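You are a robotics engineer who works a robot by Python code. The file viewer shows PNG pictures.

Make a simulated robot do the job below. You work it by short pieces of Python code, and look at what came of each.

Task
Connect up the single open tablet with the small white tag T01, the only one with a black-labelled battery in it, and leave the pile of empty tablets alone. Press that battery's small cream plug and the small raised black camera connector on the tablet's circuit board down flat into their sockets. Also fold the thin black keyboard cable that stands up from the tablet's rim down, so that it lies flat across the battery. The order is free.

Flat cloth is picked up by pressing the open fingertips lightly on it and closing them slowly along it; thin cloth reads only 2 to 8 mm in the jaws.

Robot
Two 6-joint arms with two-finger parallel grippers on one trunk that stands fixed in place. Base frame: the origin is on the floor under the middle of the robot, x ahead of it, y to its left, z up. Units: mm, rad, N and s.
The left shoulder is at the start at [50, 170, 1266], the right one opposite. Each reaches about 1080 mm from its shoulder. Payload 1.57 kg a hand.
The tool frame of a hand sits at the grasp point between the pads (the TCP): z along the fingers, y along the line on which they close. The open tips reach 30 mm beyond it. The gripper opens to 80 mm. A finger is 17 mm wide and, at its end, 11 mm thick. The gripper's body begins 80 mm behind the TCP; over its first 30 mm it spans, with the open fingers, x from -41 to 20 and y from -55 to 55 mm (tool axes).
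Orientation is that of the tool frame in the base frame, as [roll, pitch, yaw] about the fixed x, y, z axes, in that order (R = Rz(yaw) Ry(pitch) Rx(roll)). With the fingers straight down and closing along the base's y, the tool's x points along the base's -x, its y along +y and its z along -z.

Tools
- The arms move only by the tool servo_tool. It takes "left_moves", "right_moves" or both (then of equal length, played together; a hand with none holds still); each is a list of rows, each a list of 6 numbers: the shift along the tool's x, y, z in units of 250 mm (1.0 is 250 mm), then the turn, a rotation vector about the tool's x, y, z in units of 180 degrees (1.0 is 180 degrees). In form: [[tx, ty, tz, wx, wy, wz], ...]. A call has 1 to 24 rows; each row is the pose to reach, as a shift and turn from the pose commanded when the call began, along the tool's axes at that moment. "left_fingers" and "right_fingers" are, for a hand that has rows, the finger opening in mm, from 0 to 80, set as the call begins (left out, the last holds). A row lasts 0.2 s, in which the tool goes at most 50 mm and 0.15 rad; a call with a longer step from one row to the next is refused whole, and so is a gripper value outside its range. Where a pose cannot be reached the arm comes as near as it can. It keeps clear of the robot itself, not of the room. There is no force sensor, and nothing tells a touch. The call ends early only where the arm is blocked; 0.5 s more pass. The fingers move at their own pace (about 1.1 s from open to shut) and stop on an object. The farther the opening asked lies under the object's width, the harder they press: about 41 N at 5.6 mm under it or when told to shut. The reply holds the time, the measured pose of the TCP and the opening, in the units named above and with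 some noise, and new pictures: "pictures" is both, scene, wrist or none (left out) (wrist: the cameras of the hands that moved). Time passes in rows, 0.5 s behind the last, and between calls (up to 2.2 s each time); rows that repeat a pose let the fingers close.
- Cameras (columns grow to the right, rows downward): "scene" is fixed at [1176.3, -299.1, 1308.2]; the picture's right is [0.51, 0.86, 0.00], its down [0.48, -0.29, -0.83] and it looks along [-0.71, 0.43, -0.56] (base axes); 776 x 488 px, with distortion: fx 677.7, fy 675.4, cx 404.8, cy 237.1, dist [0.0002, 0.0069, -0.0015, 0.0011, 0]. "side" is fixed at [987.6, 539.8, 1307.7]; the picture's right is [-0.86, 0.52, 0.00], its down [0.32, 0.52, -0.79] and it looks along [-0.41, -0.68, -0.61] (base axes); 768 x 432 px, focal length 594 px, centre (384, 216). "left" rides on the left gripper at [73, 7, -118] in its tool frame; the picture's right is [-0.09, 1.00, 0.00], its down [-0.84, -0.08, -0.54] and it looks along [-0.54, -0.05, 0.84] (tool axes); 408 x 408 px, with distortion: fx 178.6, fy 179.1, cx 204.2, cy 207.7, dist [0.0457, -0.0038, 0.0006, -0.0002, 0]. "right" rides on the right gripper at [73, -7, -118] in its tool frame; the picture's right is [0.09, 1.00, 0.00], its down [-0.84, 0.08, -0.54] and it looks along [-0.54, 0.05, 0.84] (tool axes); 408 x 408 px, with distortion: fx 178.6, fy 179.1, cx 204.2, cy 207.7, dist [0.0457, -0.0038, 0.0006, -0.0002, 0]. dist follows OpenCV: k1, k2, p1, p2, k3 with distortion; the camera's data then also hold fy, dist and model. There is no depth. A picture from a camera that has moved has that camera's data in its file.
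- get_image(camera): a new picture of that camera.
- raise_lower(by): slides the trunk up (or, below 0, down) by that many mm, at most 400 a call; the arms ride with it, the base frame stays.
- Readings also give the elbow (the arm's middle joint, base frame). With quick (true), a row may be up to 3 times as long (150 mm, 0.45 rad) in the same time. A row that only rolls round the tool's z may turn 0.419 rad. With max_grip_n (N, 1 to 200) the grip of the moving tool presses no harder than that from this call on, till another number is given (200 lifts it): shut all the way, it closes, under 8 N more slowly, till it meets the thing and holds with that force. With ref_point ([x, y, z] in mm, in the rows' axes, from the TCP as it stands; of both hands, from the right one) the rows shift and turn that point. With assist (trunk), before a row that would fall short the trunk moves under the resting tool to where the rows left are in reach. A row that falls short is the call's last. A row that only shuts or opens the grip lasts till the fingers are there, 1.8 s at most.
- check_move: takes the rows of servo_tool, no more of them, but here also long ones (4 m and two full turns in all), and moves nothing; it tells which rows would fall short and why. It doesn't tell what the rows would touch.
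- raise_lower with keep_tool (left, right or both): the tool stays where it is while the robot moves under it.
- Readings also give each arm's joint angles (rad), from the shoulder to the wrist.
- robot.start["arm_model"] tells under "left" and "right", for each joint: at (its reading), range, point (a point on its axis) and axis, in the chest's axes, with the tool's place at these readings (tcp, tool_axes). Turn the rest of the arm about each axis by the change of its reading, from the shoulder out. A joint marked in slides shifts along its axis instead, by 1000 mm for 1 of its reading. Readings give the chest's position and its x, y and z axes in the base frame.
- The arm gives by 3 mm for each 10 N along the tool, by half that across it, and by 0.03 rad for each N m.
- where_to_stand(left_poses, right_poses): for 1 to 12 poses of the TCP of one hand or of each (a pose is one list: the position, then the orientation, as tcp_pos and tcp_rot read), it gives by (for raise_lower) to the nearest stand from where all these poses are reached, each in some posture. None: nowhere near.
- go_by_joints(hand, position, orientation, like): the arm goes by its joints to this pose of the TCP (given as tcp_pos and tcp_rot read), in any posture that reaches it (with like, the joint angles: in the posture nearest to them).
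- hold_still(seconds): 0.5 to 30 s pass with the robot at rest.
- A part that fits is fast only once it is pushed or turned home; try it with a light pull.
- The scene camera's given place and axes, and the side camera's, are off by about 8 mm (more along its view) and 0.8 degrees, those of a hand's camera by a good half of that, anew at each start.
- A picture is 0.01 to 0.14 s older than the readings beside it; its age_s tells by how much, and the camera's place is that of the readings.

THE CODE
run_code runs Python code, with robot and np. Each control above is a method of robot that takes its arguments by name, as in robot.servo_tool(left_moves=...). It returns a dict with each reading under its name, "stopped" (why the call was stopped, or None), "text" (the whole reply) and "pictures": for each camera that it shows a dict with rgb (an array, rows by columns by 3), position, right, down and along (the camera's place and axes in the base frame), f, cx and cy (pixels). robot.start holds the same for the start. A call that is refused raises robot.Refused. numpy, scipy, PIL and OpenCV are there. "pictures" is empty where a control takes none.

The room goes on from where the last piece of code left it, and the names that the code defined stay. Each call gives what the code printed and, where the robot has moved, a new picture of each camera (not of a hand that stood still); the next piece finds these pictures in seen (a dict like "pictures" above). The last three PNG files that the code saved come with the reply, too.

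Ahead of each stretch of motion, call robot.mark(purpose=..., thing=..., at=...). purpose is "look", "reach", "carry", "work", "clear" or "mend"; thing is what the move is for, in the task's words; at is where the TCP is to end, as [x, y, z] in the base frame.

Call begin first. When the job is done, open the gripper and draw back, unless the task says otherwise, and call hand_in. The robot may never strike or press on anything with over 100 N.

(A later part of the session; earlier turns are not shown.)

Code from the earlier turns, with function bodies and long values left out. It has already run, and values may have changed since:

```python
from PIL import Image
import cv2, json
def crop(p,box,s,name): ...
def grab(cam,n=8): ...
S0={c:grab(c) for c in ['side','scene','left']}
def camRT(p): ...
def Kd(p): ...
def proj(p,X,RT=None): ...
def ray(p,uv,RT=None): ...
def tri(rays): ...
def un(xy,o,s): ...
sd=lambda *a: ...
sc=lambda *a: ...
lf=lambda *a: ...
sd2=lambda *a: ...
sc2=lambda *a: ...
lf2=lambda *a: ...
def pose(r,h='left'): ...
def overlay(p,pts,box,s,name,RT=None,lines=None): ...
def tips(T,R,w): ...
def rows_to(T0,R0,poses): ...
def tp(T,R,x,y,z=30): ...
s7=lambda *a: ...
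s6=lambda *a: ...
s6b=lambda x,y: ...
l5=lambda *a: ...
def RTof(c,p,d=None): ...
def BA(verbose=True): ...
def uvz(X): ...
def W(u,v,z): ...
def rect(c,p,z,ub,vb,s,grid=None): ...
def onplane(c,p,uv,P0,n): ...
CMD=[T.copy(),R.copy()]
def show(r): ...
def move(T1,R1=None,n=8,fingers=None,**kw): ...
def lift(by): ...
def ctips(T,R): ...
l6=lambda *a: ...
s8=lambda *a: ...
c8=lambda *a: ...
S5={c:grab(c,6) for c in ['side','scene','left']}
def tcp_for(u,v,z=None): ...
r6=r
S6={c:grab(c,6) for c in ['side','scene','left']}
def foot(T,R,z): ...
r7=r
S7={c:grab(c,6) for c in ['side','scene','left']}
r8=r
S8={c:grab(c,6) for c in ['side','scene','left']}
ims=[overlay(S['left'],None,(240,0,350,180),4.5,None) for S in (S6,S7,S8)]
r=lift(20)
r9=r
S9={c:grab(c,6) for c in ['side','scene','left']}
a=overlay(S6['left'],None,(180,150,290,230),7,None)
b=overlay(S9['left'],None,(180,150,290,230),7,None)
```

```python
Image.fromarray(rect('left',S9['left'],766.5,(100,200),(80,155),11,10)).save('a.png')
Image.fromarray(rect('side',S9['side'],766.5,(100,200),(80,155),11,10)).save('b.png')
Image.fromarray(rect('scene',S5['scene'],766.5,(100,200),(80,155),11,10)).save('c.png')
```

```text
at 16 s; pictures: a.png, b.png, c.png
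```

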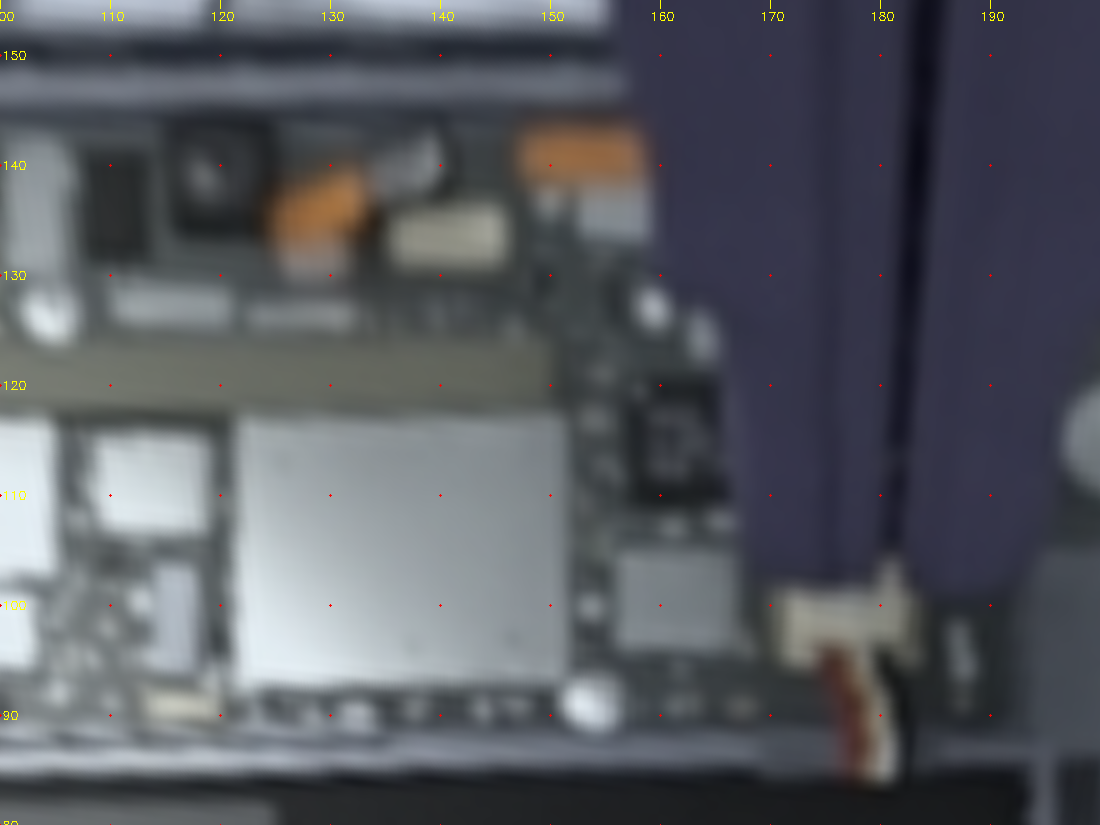

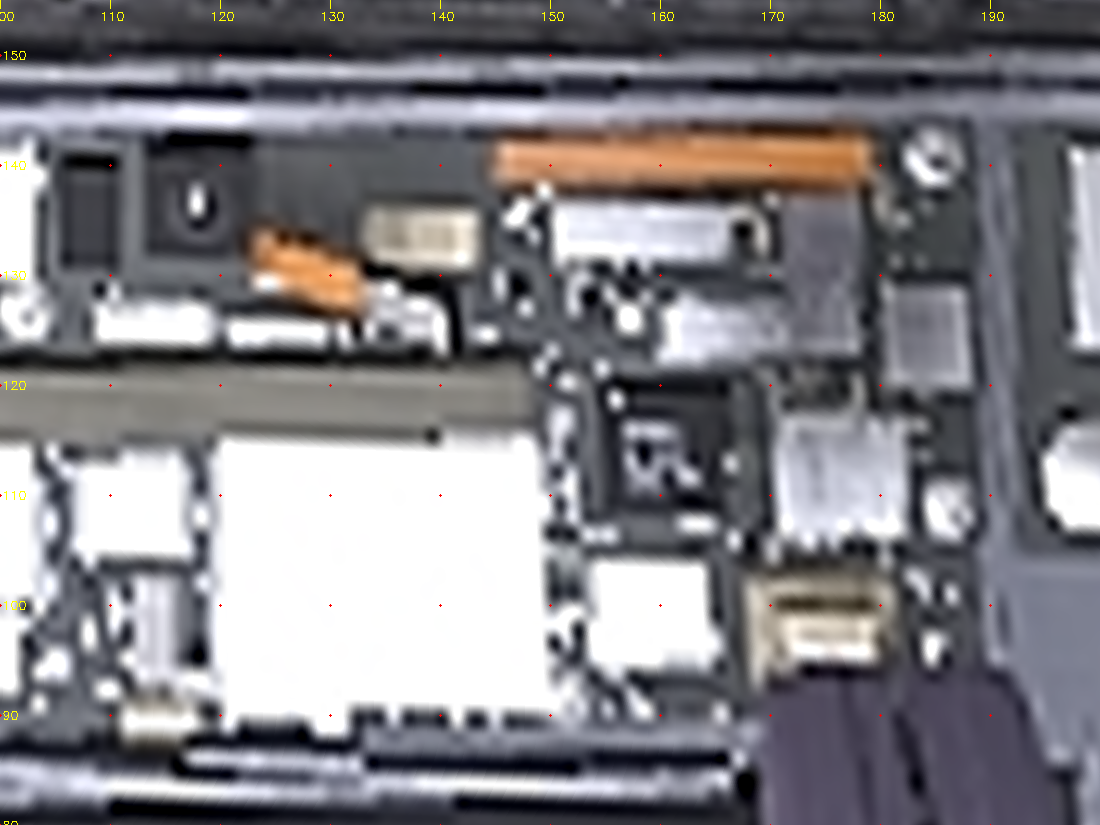

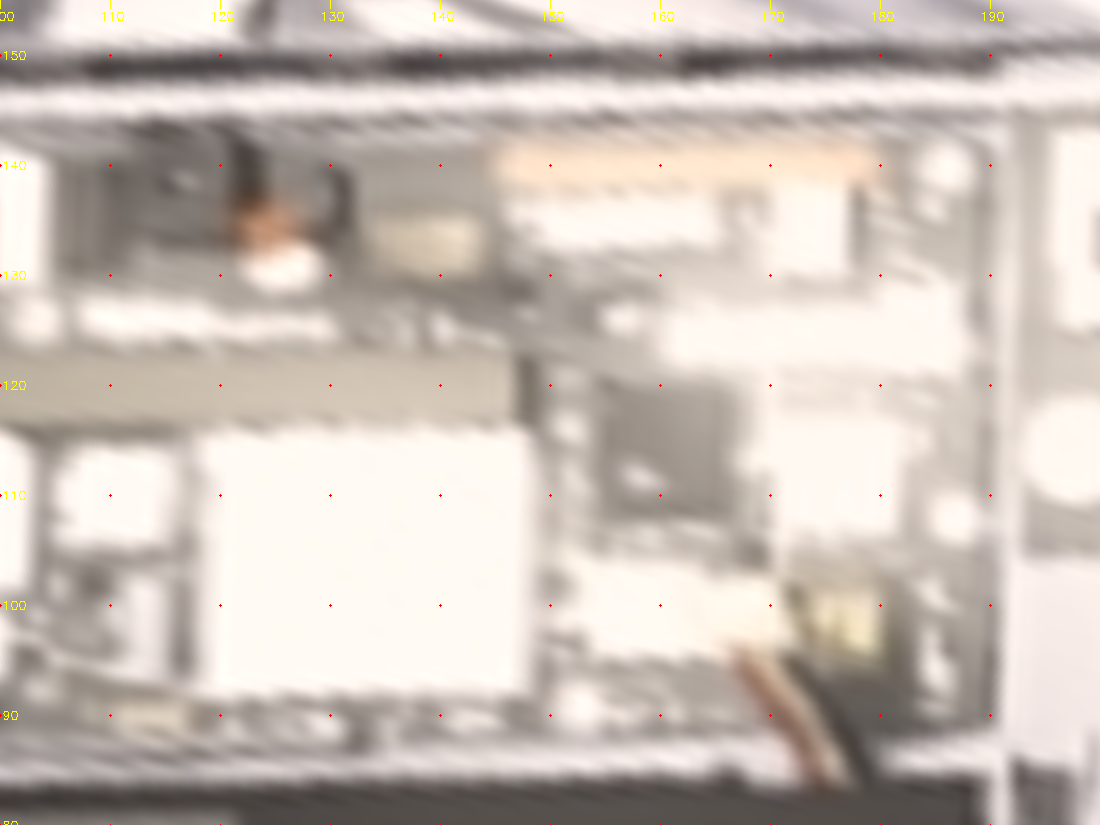

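```python
CMD[0]=np.r_[np.mean([pose(x)[0][:2] for x in (r6,r7,r8,r9)],0),pose(r9)[0][2]]
CMD[1]=pose(r9)[1]
robot.mark(purpose='reach',thing="black camera connector",at=[float(x) for x in tcp_for(140,134.5)])
r=move(tcp_for(140,134.5),n=6); r10=r
S10={c:grab(c,8) for c in ['side','scene','left']}
T10,R10=pose(r10)
overlay(S10['side'],None,(280,335,360,400),14,'a.png',RTof('side',S10['side']),[foot(T10,R10,None),foot(T10,R10,767)])
overlay(S10['scene'],None,(545,340,620,415),14,'b.png',RTof('scene',S10['scene']),[foot(T10,R10,None),foot(T10,R10,767)])
overlay(S10['left'],None,(135,120,255,220),10,'c.png',RTof('left',S10['left']),[foot(T10,R10,None),foot(T10,R10,767)])
```

```text
t 17.1 stopped None tcp [839.1 162.8 814.9] rot [3.137, 0.003, -2.072] w 0.0 tip uvz [142.2 136.2 784.9] chest z 1035.0 j [-0.01, 0.0, 0.182, 0.208, -0.005, -1.573, 1.08]
at 17 s; pictures: scene, left, side, a.png, b.png, c.png
```

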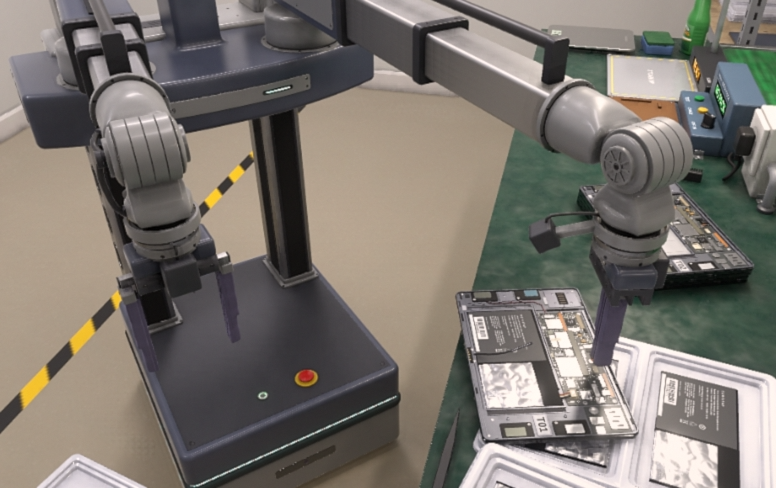

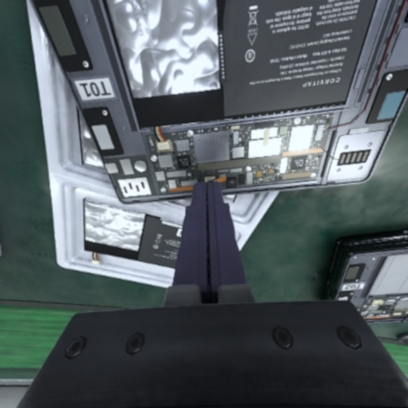

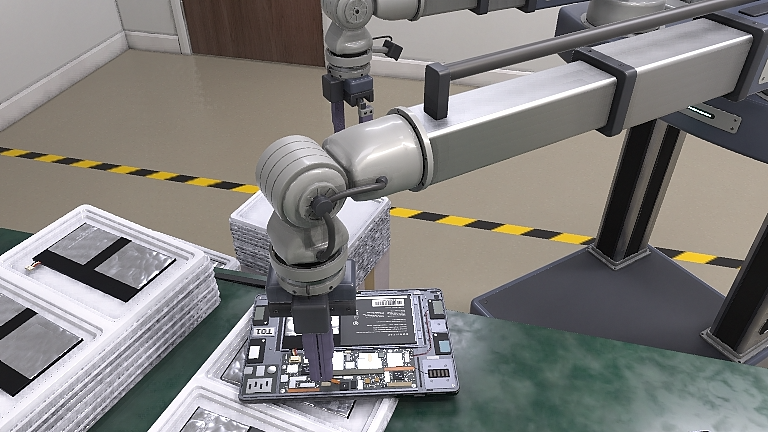

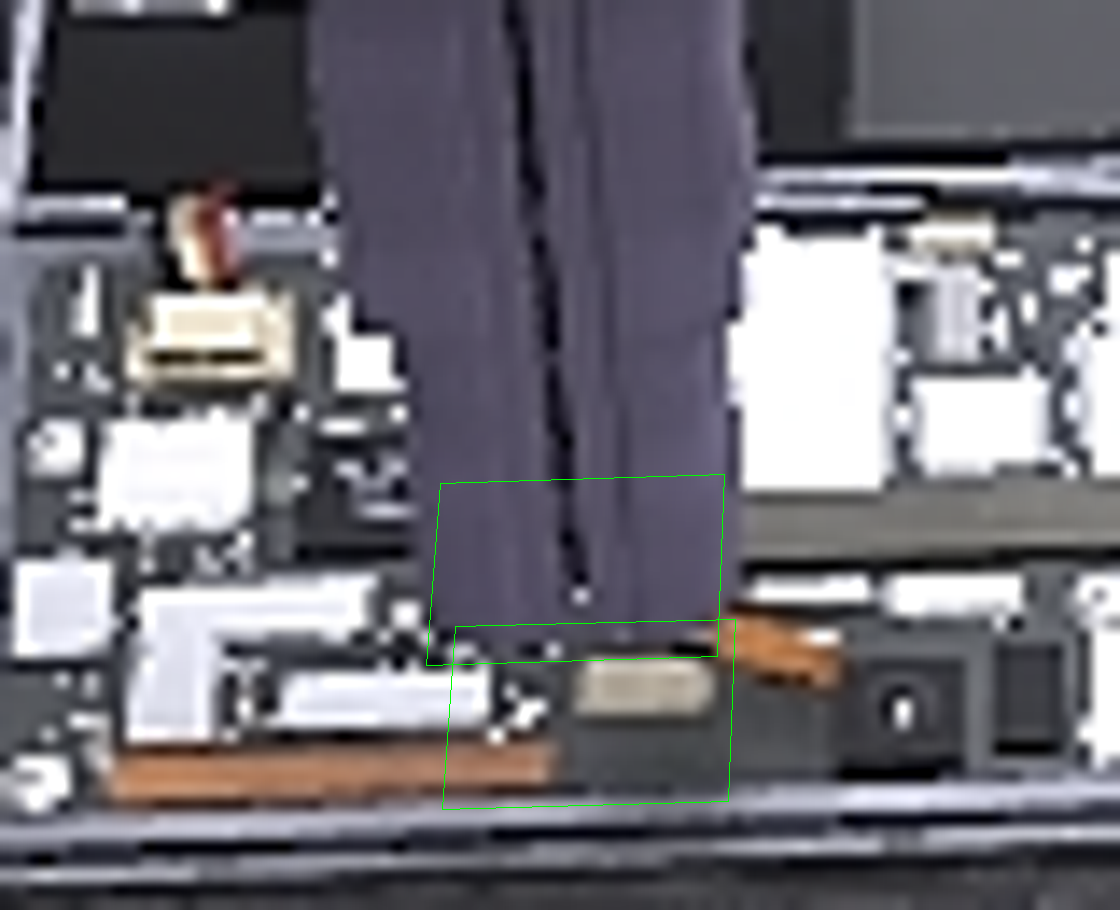

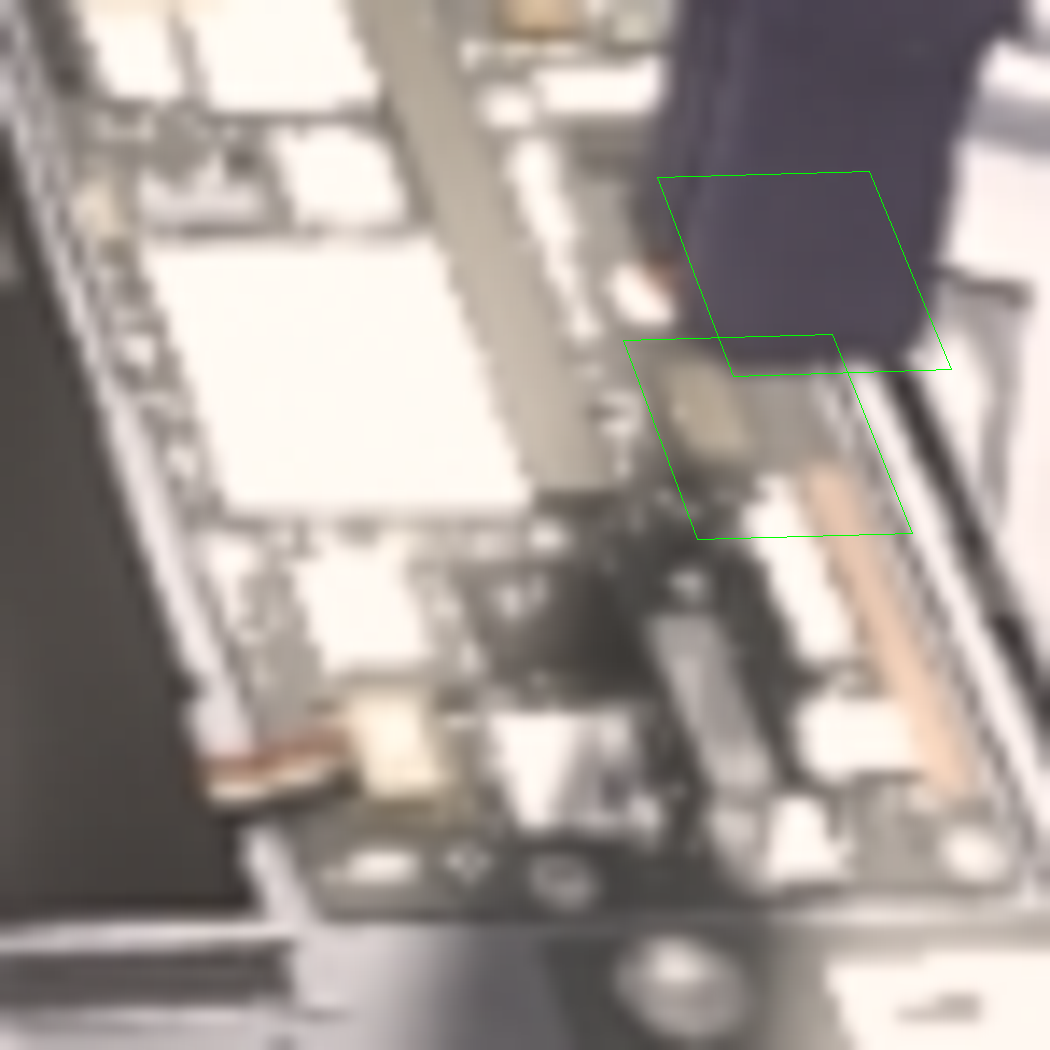

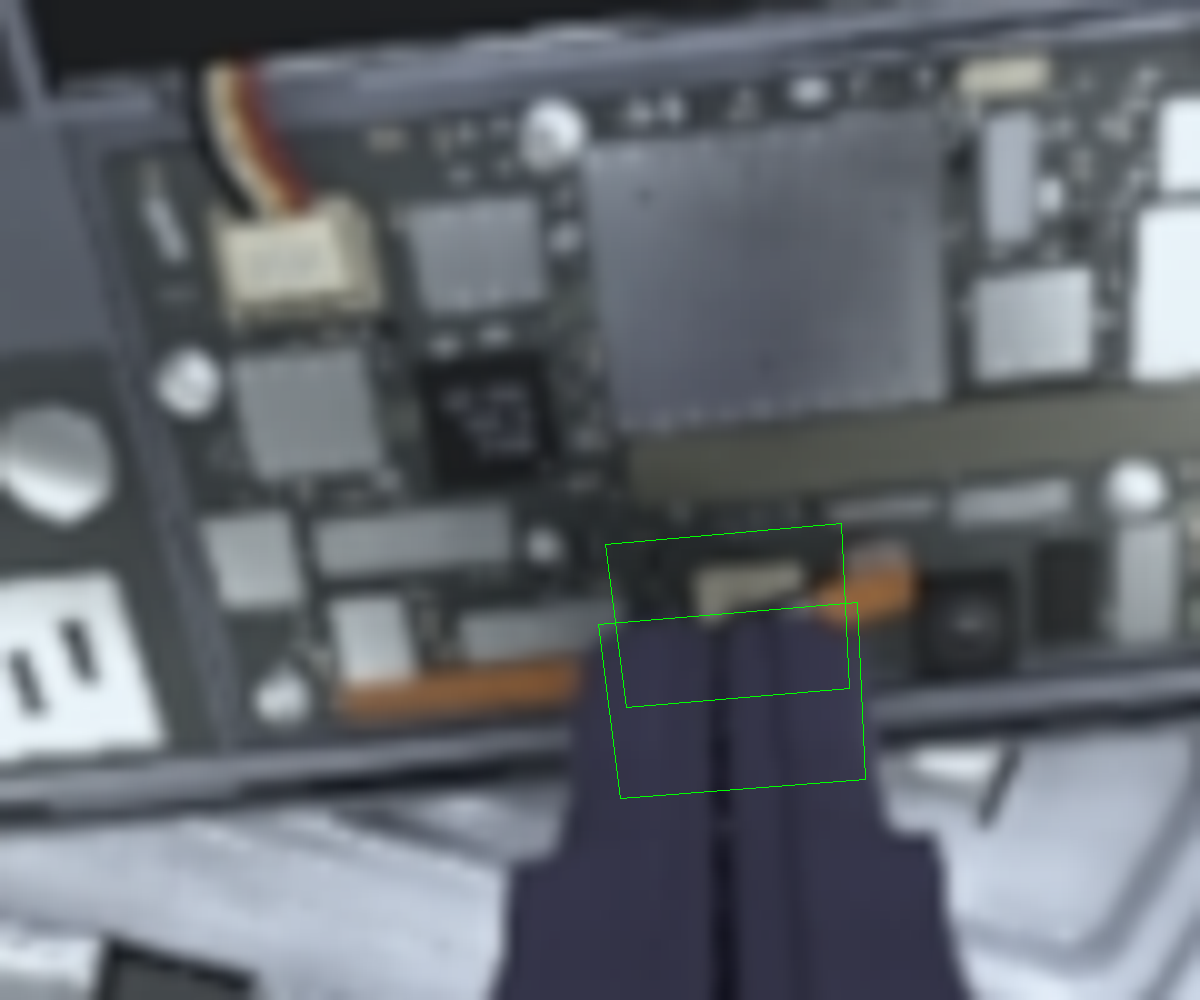

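```python
def tri3(S,obs):
    X,e=tri([ray(S[c],uv,RTof(c,S[c])) for c,uv in obs.items()]); return uvz(X).round(1),e
sA=lambda *a:un(a,(280,335),14); cA=lambda *a:un(a,(545,340),14); lA=lambda *a:un(a,(135,120),10)
for nm,o in dict(plug=dict(side=sA(207,316),scene=cA(395,742),left=lA(284,259)),
  plug_sl=dict(side=sA(207,316),left=lA(284,259)),
  plug_ss=dict(side=sA(207,316),scene=cA(395,742)),
  sock_sl=dict(side=sA(211,335),left=lA(297,262)),
  sh1_sl=dict(side=sA(177,472),left=lA(308,414)),
  scr_sl=dict(side=sA(55,448),left=lA(189,382)),
  scr_ss=dict(side=sA(55,448),scene=cA(562,882)),
  hinge_sl=dict(side=sA(215,188),left=lA(248,62)),
  wend_sl=dict(side=sA(225,285),left=lA(297,208)),
  ).items(): print(nm,*tri3(S10,o))
Image.fromarray(np.hstack([rect(c,S10[c],766,(160,195),(78,120),14,5) for c in ('side','left','scene')])).save('a.png')
Image.fromarray(np.hstack([rect(c,S10[c],769,(160,195),(78,120),14,5) for c in ('side','left','scene')])).save('b.png')
```

```text
plug [175.5  98.4 769.8] [0.9, 0.7, 1.2]
plug_sl [175.4  99.  770.6] [0.9, 0.9]
plug_ss [174.8  97.9 768.9] [0.1, 0.1]
sock_sl [175.   99.6 769. ] [0.7, 0.7]
sh1_sl [176.9 112.6 768.2] [0.8, 0.8]
scr_sl [186.9 109.2 767.4] [0.7, 0.7]
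scr_ss [186.5 108.1 765.7] [0.1, 0.1]
hinge_sl [175.7  84.4 768.9] [0.5, 0.5]
wend_sl [174.   95.3 769.8] [0.5, 0.5]
at 17 s; pictures: a.png, b.png
```

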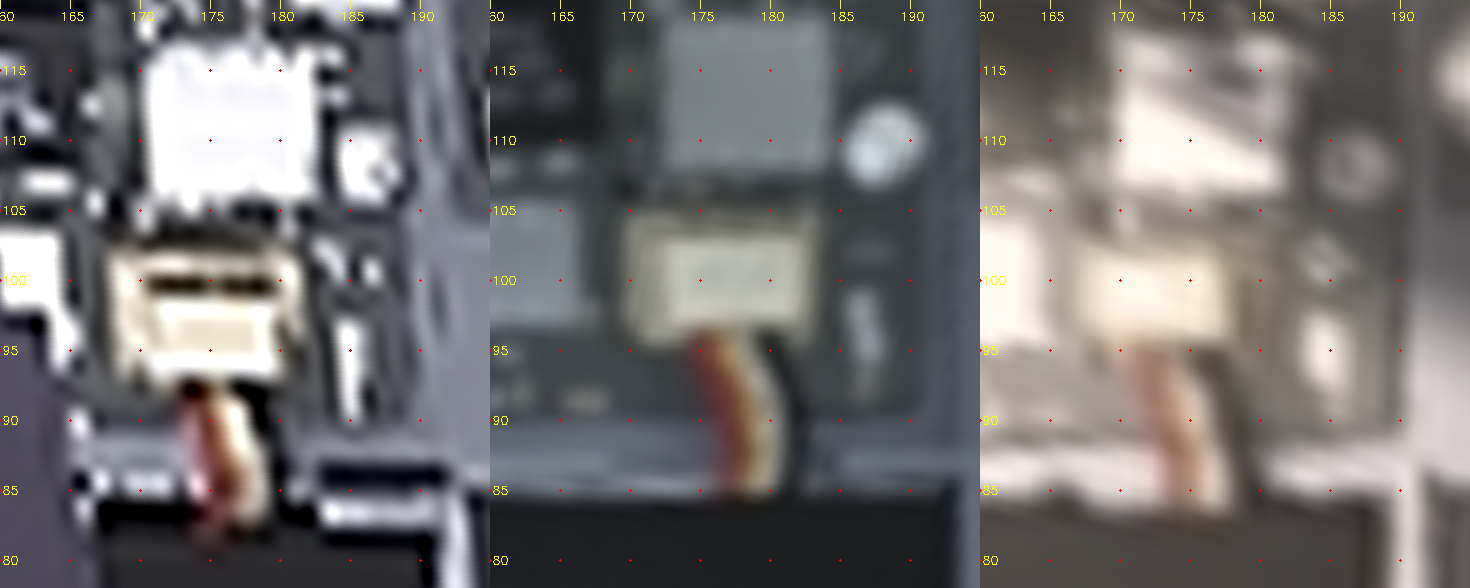

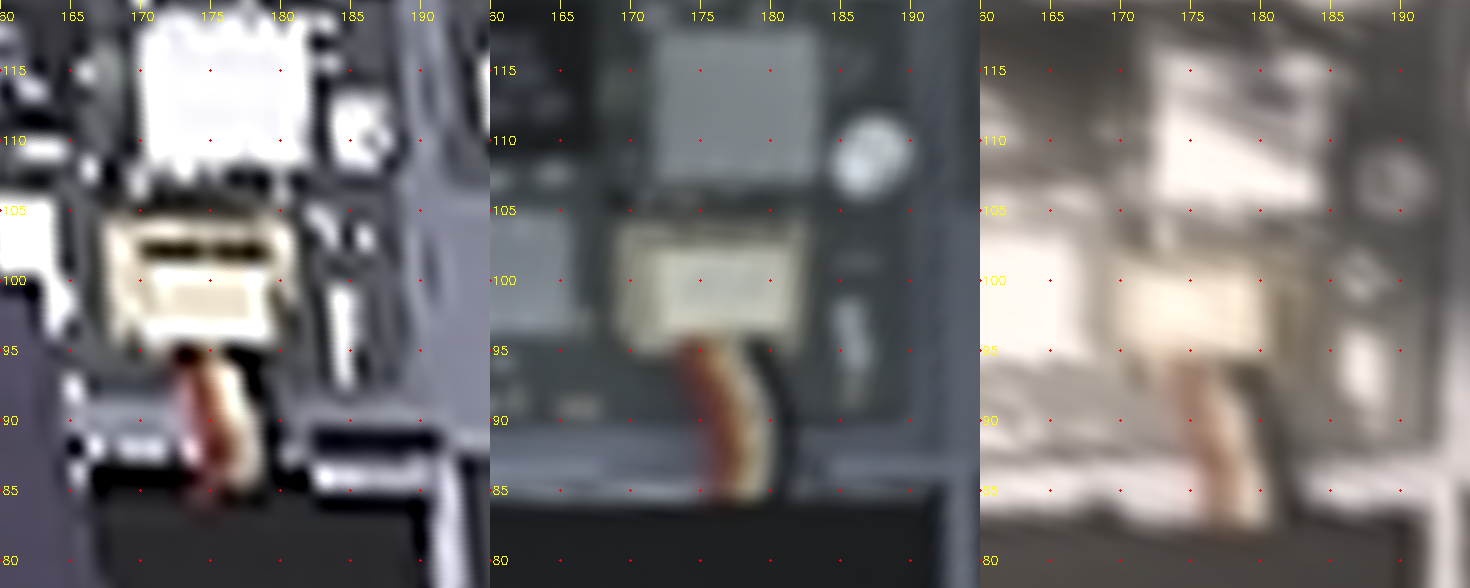

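```python
ims=[overlay(S['scene'],None,(555,385,580,403),22,None) for S in (S6,S7,S8,S9,S10,S0)]
for im in ims:
    for y in range(0,im.shape[0],44): cv2.line(im,(0,y),(im.shape[1],y),(0,255,255),1)
Image.fromarray(np.vstack([np.hstack(ims[:3]),np.hstack(ims[3:])])).save('a.png')
for nm,S in dict(S6=S6,S7=S7,S8=S8,S9=S9,S10=S10).items():
    a=S['scene']['rgb'].astype(float); out=[]
    for x in range(559,570):
        col=a[386:400,x]; red=(col[:,0]-col[:,1])/(col.mean(1)+20); red=np.clip(red-np.median(red)-.02,0,None)**2
        out.append(round(float((red*np.arange(386,400)).sum()/(red.sum()+1e-9)),2))
    print(nm,out)
crop(S10['left'],(75,225,135,275),16,'b.png')
crop(S10['side'],(10,245,70,290),16,'c.png')
```

```text
S6 [394.15, 393.96, 393.64, 393.21, 392.67, 391.89, 391.26, 390.58, 389.98, 389.8, 390.02]
S7 [394.41, 394.39, 394.33, 394.1, 393.82, 393.57, 393.26, 392.9, 392.75, 0.0, 0.0]
S8 [394.36, 394.3, 394.21, 394.11, 393.93, 393.58, 393.18, 393.01, 0.0, 0.0, 0.0]
S9 [394.65, 394.41, 394.4, 394.29, 394.07, 393.82, 393.48, 393.16, 392.81, 392.65, 392.62]
S10 [394.67, 394.35, 394.28, 394.22, 393.94, 393.66, 393.3, 393.03, 392.74, 392.65, 392.85]
at 17 s; pictures: a.png, b.png, c.png
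```

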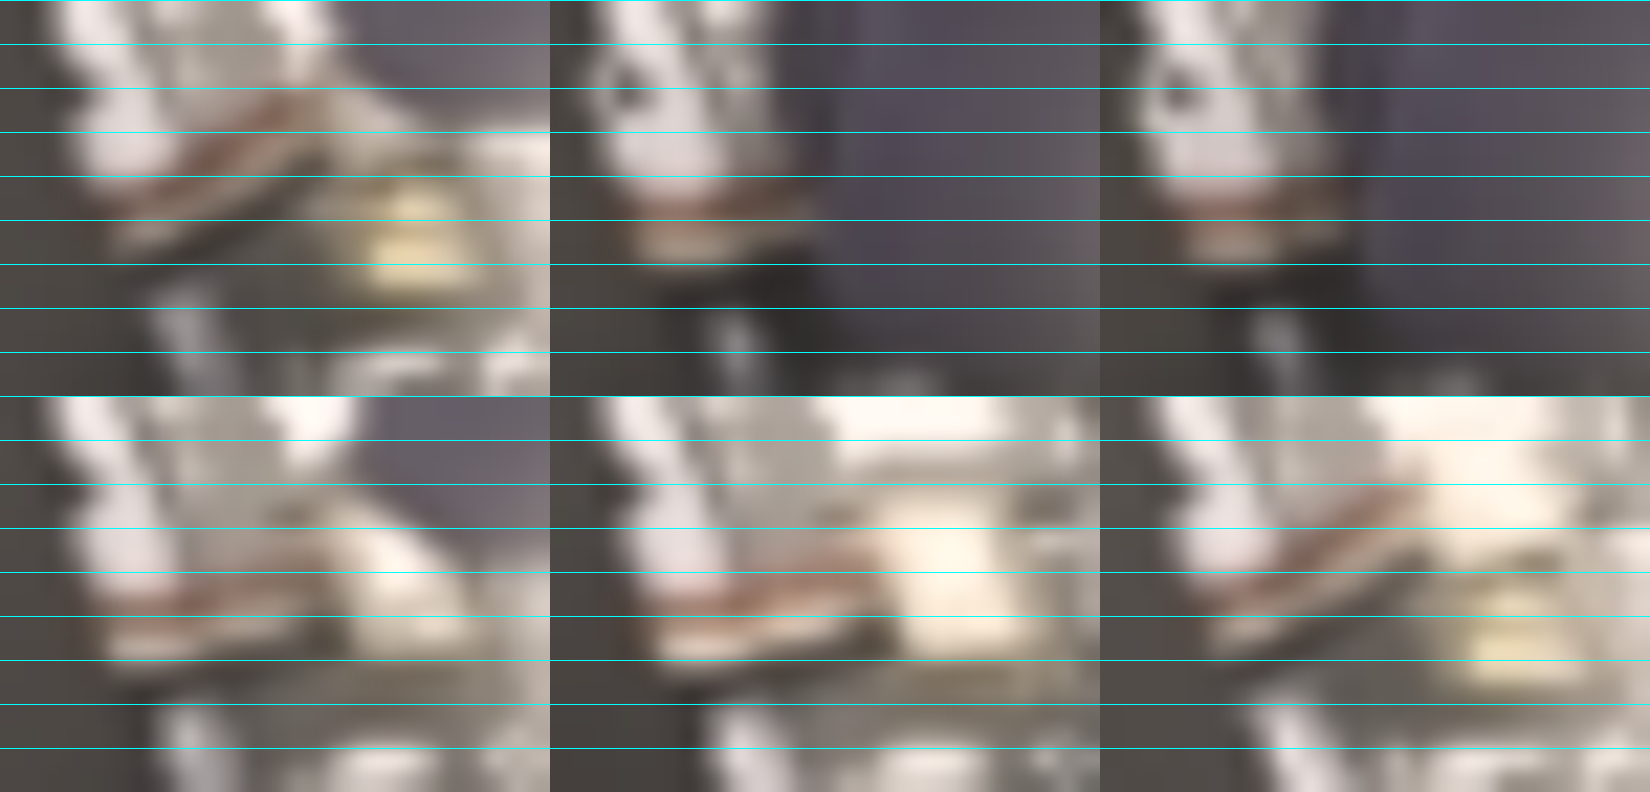

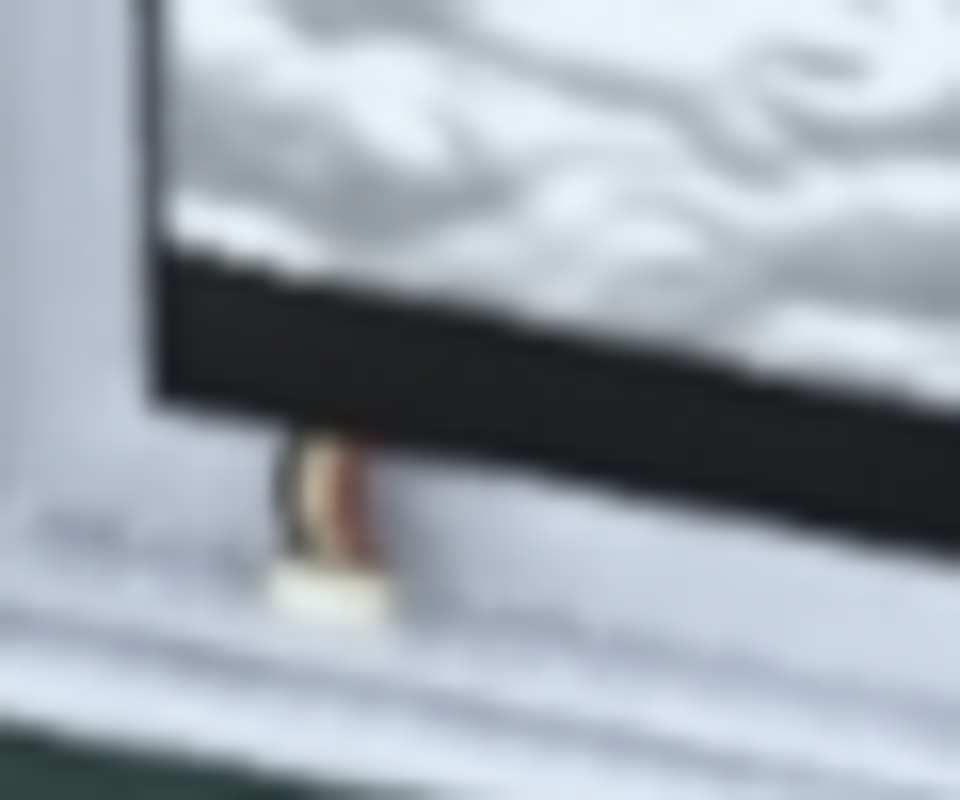

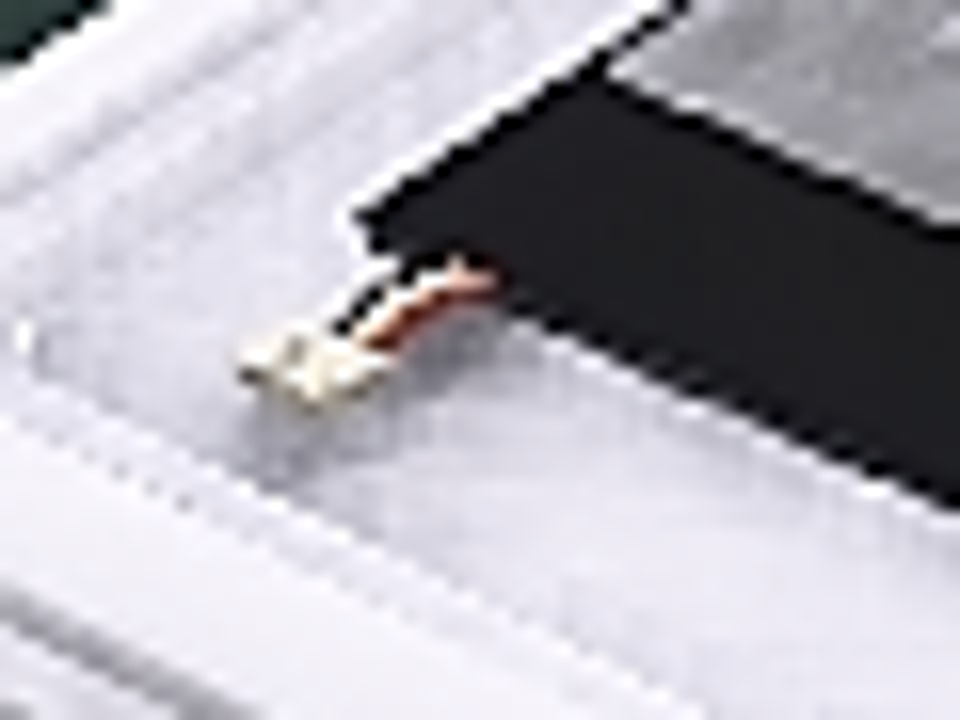

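```python
robot.mark(purpose='work',thing="black camera connector",at=[float(x) for x in pose(r10)[0]+[0,0,-18]])
r=lift(-17.5); r11=r
S11={c:grab(c,6) for c in ['side','scene','left']}
T11,R11=pose(r11)
overlay(S11['side'],None,(280,335,360,400),14,'a.png',RTof('side',S11['side']),[foot(T11,R11,None)])
overlay(S11['scene'],None,(545,340,620,415),14,'b.png',RTof('scene',S11['scene']),[foot(T11,R11,None)])
overlay(S11['left'],None,(135,120,255,220),10,'c.png',RTof('left',S11['left']),[foot(T11,R11,None)])
```

```text
t 17.9 stopped None tcp [839.2 163.  798.6] rot [3.138, 0.003, -2.072] w 0.0 tip uvz [142.2 136.5 768.6] chest z 1018.4 j [-0.01, 0.0, 0.182, 0.208, -0.005, -1.573, 1.079]
at 18 s; pictures: scene, right, left, side, a.png, b.png, c.png
```

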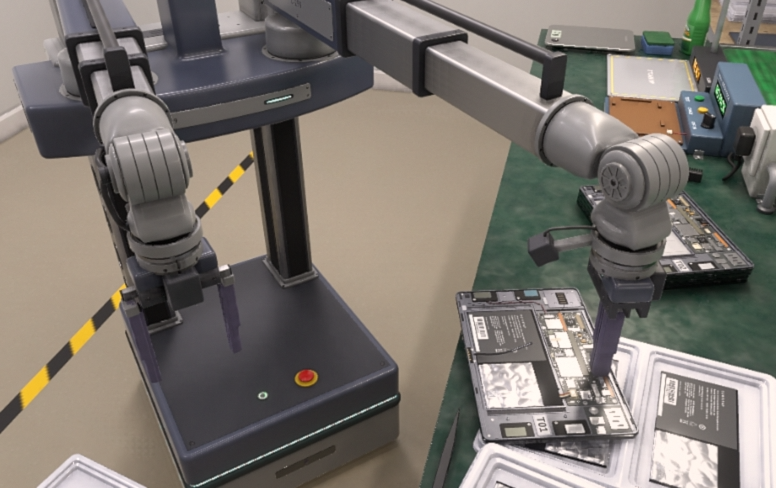

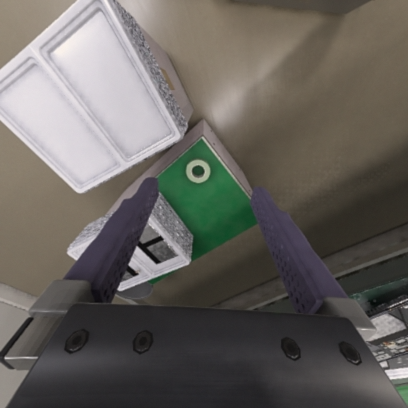

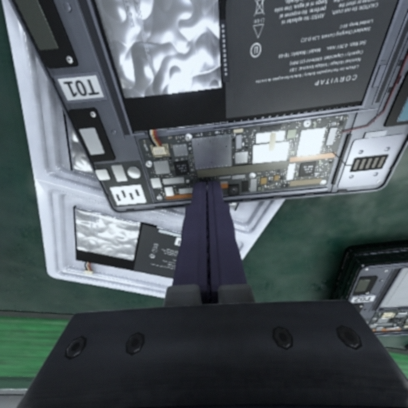

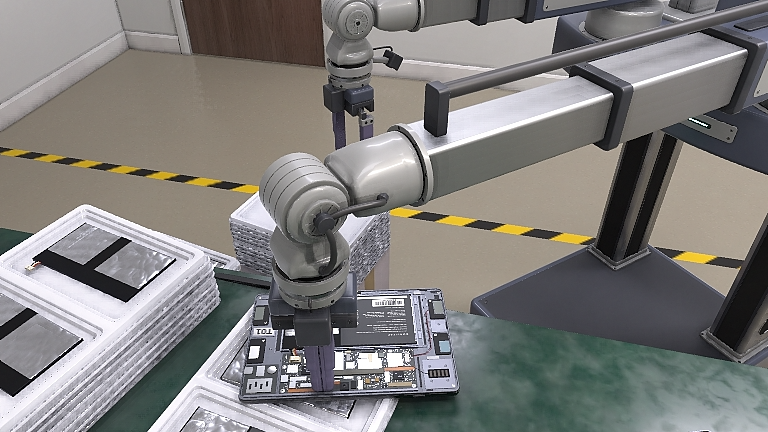

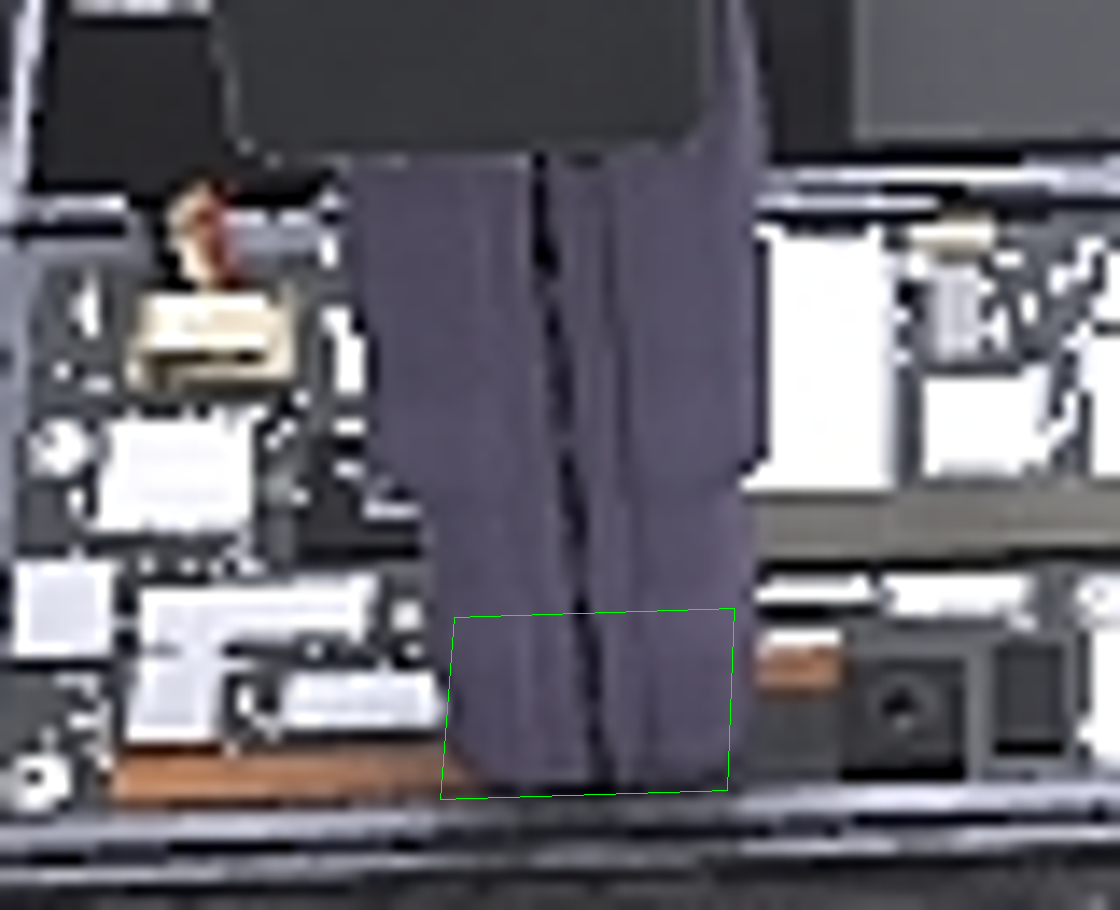

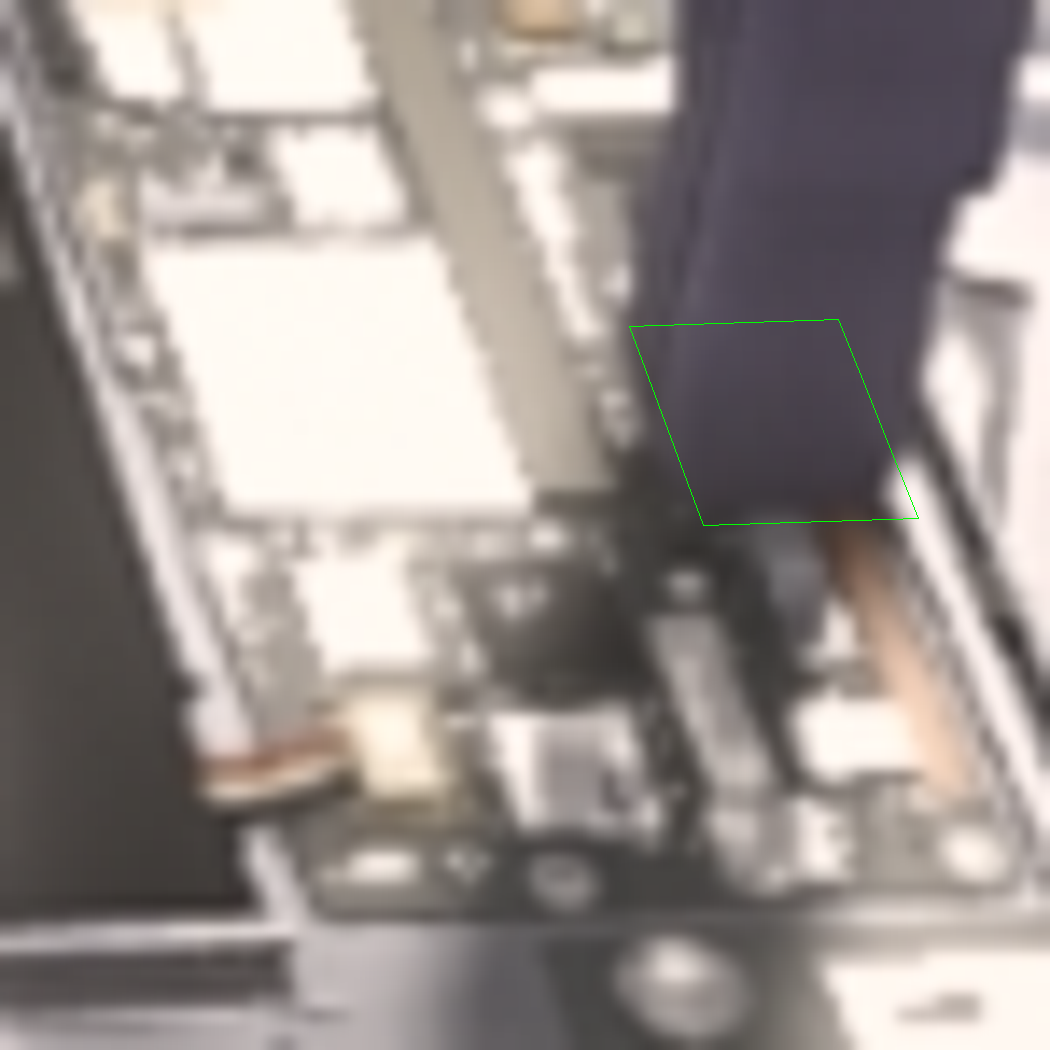

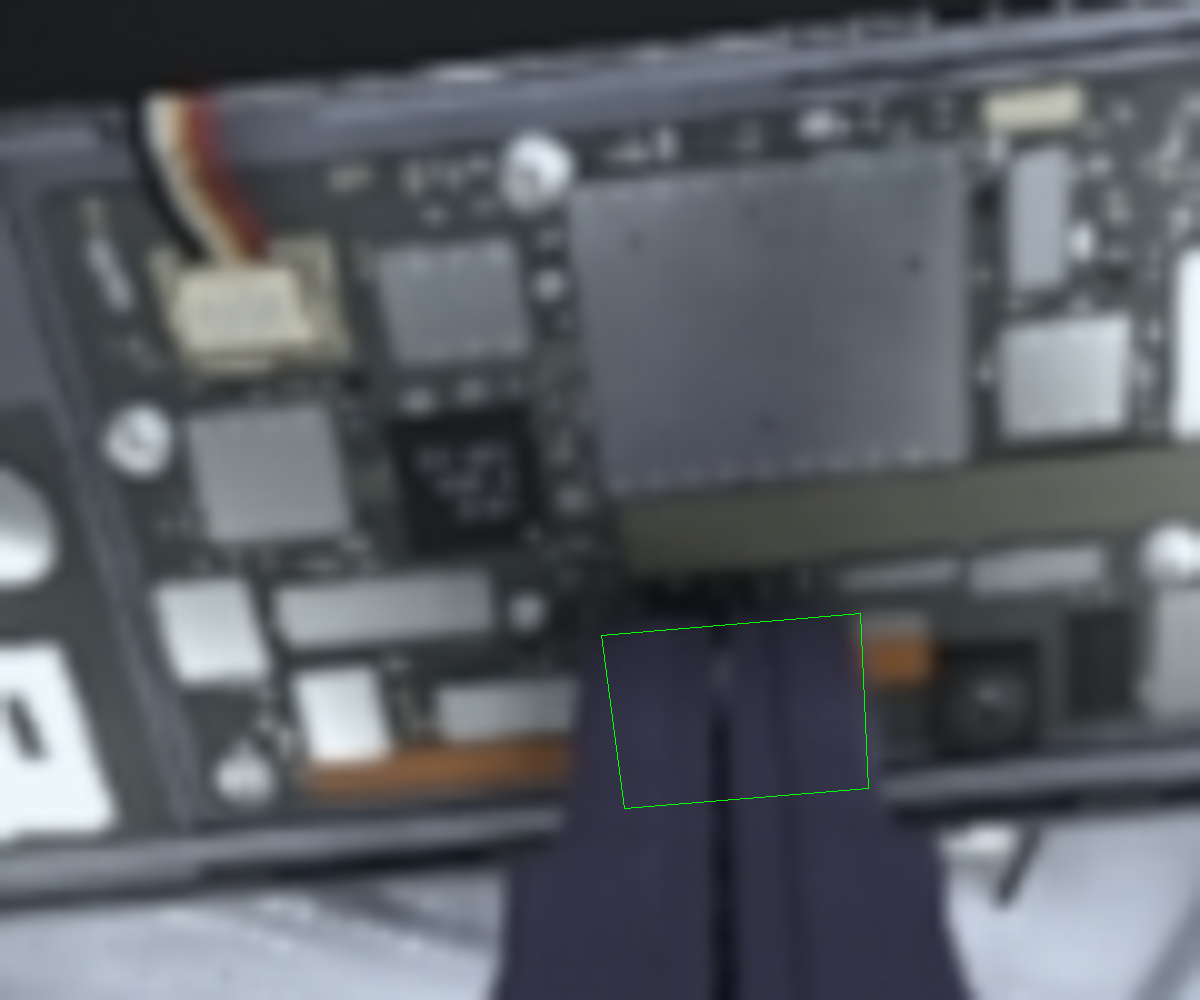

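```python
r=lift(-1.5); r12=r
print(r['text'])
S12={c:grab(c,6) for c in ['side','scene','left']}
Image.fromarray(np.hstack([overlay(S['side'],None,(305,365,355,400),15,None) for S in (S11,S12)])).save('a.png')
Image.fromarray(np.hstack([overlay(S['left'],None,(190,165,245,205),14,None) for S in (S11,S12)])).save('b.png')
```

```text
t 18.4 stopped None tcp [839.  163.  798.5] rot [3.141, 0.007, -2.072] w 0.0 tip uvz [142.1 136.5 768.5] chest z 1016.4 j [-0.01, 0.0, 0.182, 0.208, -0.005, -1.571, 1.08]
time: 18.4
left_tcp_pos: [839.0, 163.0, 798.5]
left_tcp_rot: [3.141, 0.007, -2.072]
left_gripper_width: 0.0
left_joint angles: [-0.01, 0.0, 0.182, 0.208, -0.005, -1.571, 1.08]
left_elbow: [740.8, 163.0, 1018.3]
right_tcp_pos: [596.0, -217.0, 798.5]
right_tcp_rot: [-3.142, 0.001, -3.139]
right_gripper_width: 80.1
right_joint angles: [0.086, 0.0, 0.066, 0.082, 0.0, -1.571, -0.087]
right_elbow: [494.8, -208.9, 1016.6]
trunk travel left (down, up): [-523.0, 447.0]
chest position: [-0.7, -1.2, 1016.4]
chest axes: [[1.0, 0.0001, 0.0014], [-0.0001, 1.0, 0.0004], [-0.0014, -0.0004, 1.0]]
at 18 s; pictures: scene, side, a.png, b.png
```

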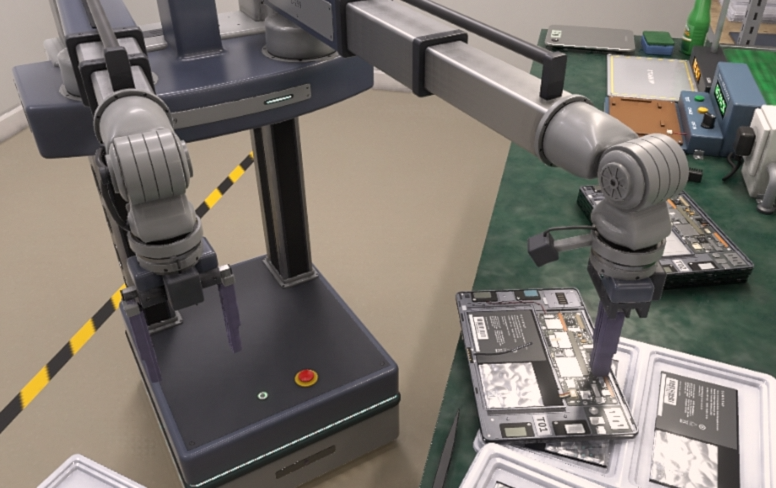

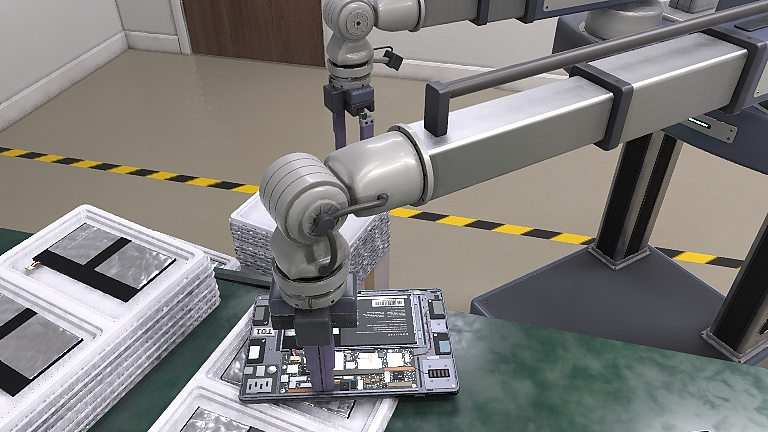

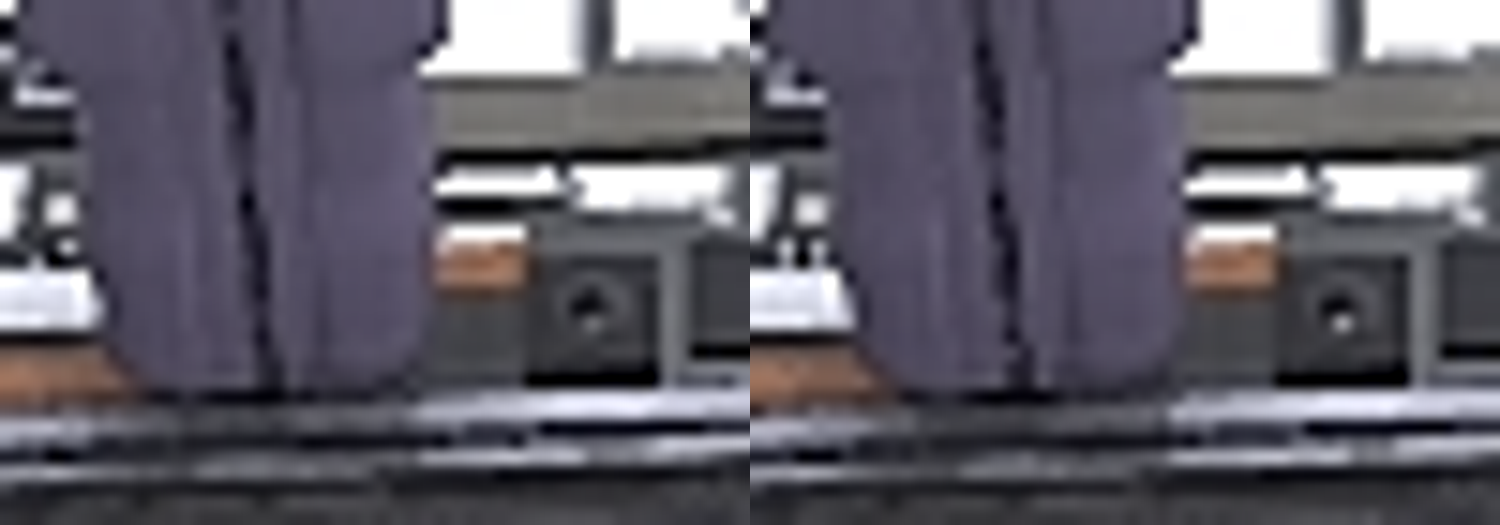

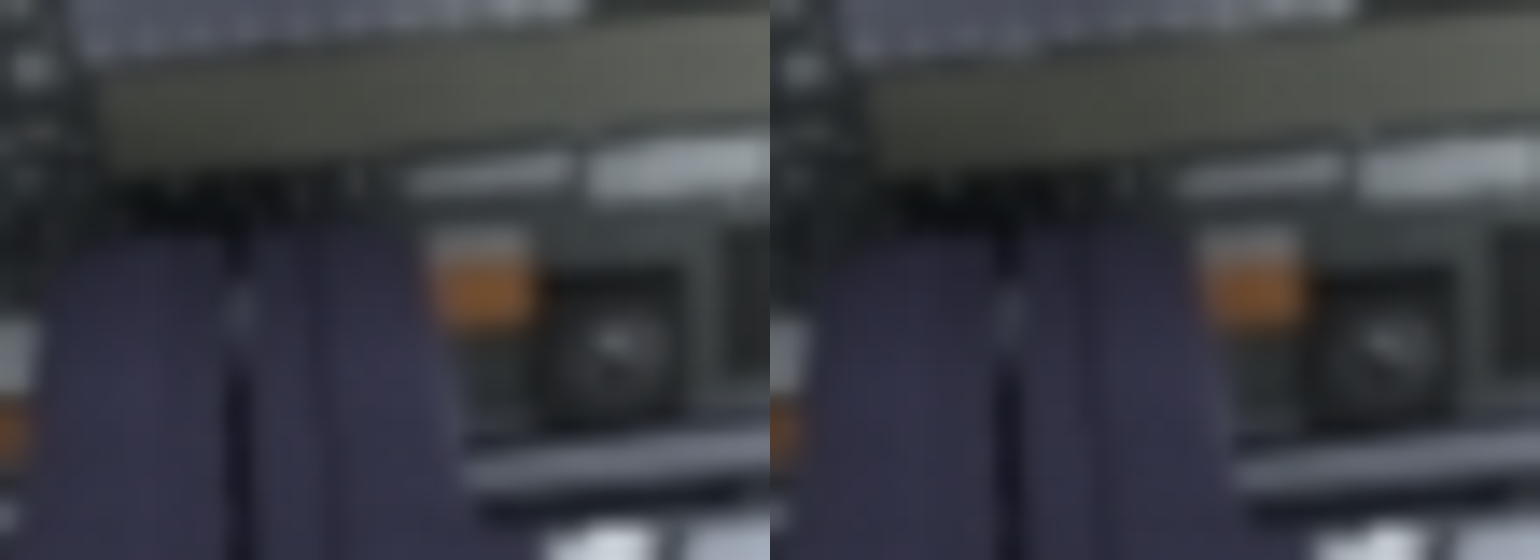

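```python
robot.mark(purpose='clear',thing="black camera connector",at=[float(x) for x in pose(r12)[0]+[0,0,36]])
r=lift(38); r13=r
S13={c:grab(c,8) for c in ['side','scene','left']}
Image.fromarray(np.hstack([rect(c,S13[c],767,(110,155),(118,152),12,5) for c in ('side','left','scene')])).save('a.png')
Image.fromarray(np.hstack([overlay(S['side'],None,(305,365,355,400),15,None) for S in (S0,S13)])).save('b.png')
Image.fromarray(np.hstack([overlay(S['scene'],None,(575,345,615,385),18,None) for S in (S0,S13)])).save('c.png')
```

```text
t 19.5 stopped None tcp [840.2 162.7 834. ] rot [3.137, 0.003, -2.07] w 0.0 tip uvz [143.2 136.7 804. ] chest z 1054.0 j [-0.01, 0.0, 0.182, 0.206, -0.005, -1.573, 1.08]
at 19 s; pictures: scene, right, left, side, a.png, b.png, c.png
```

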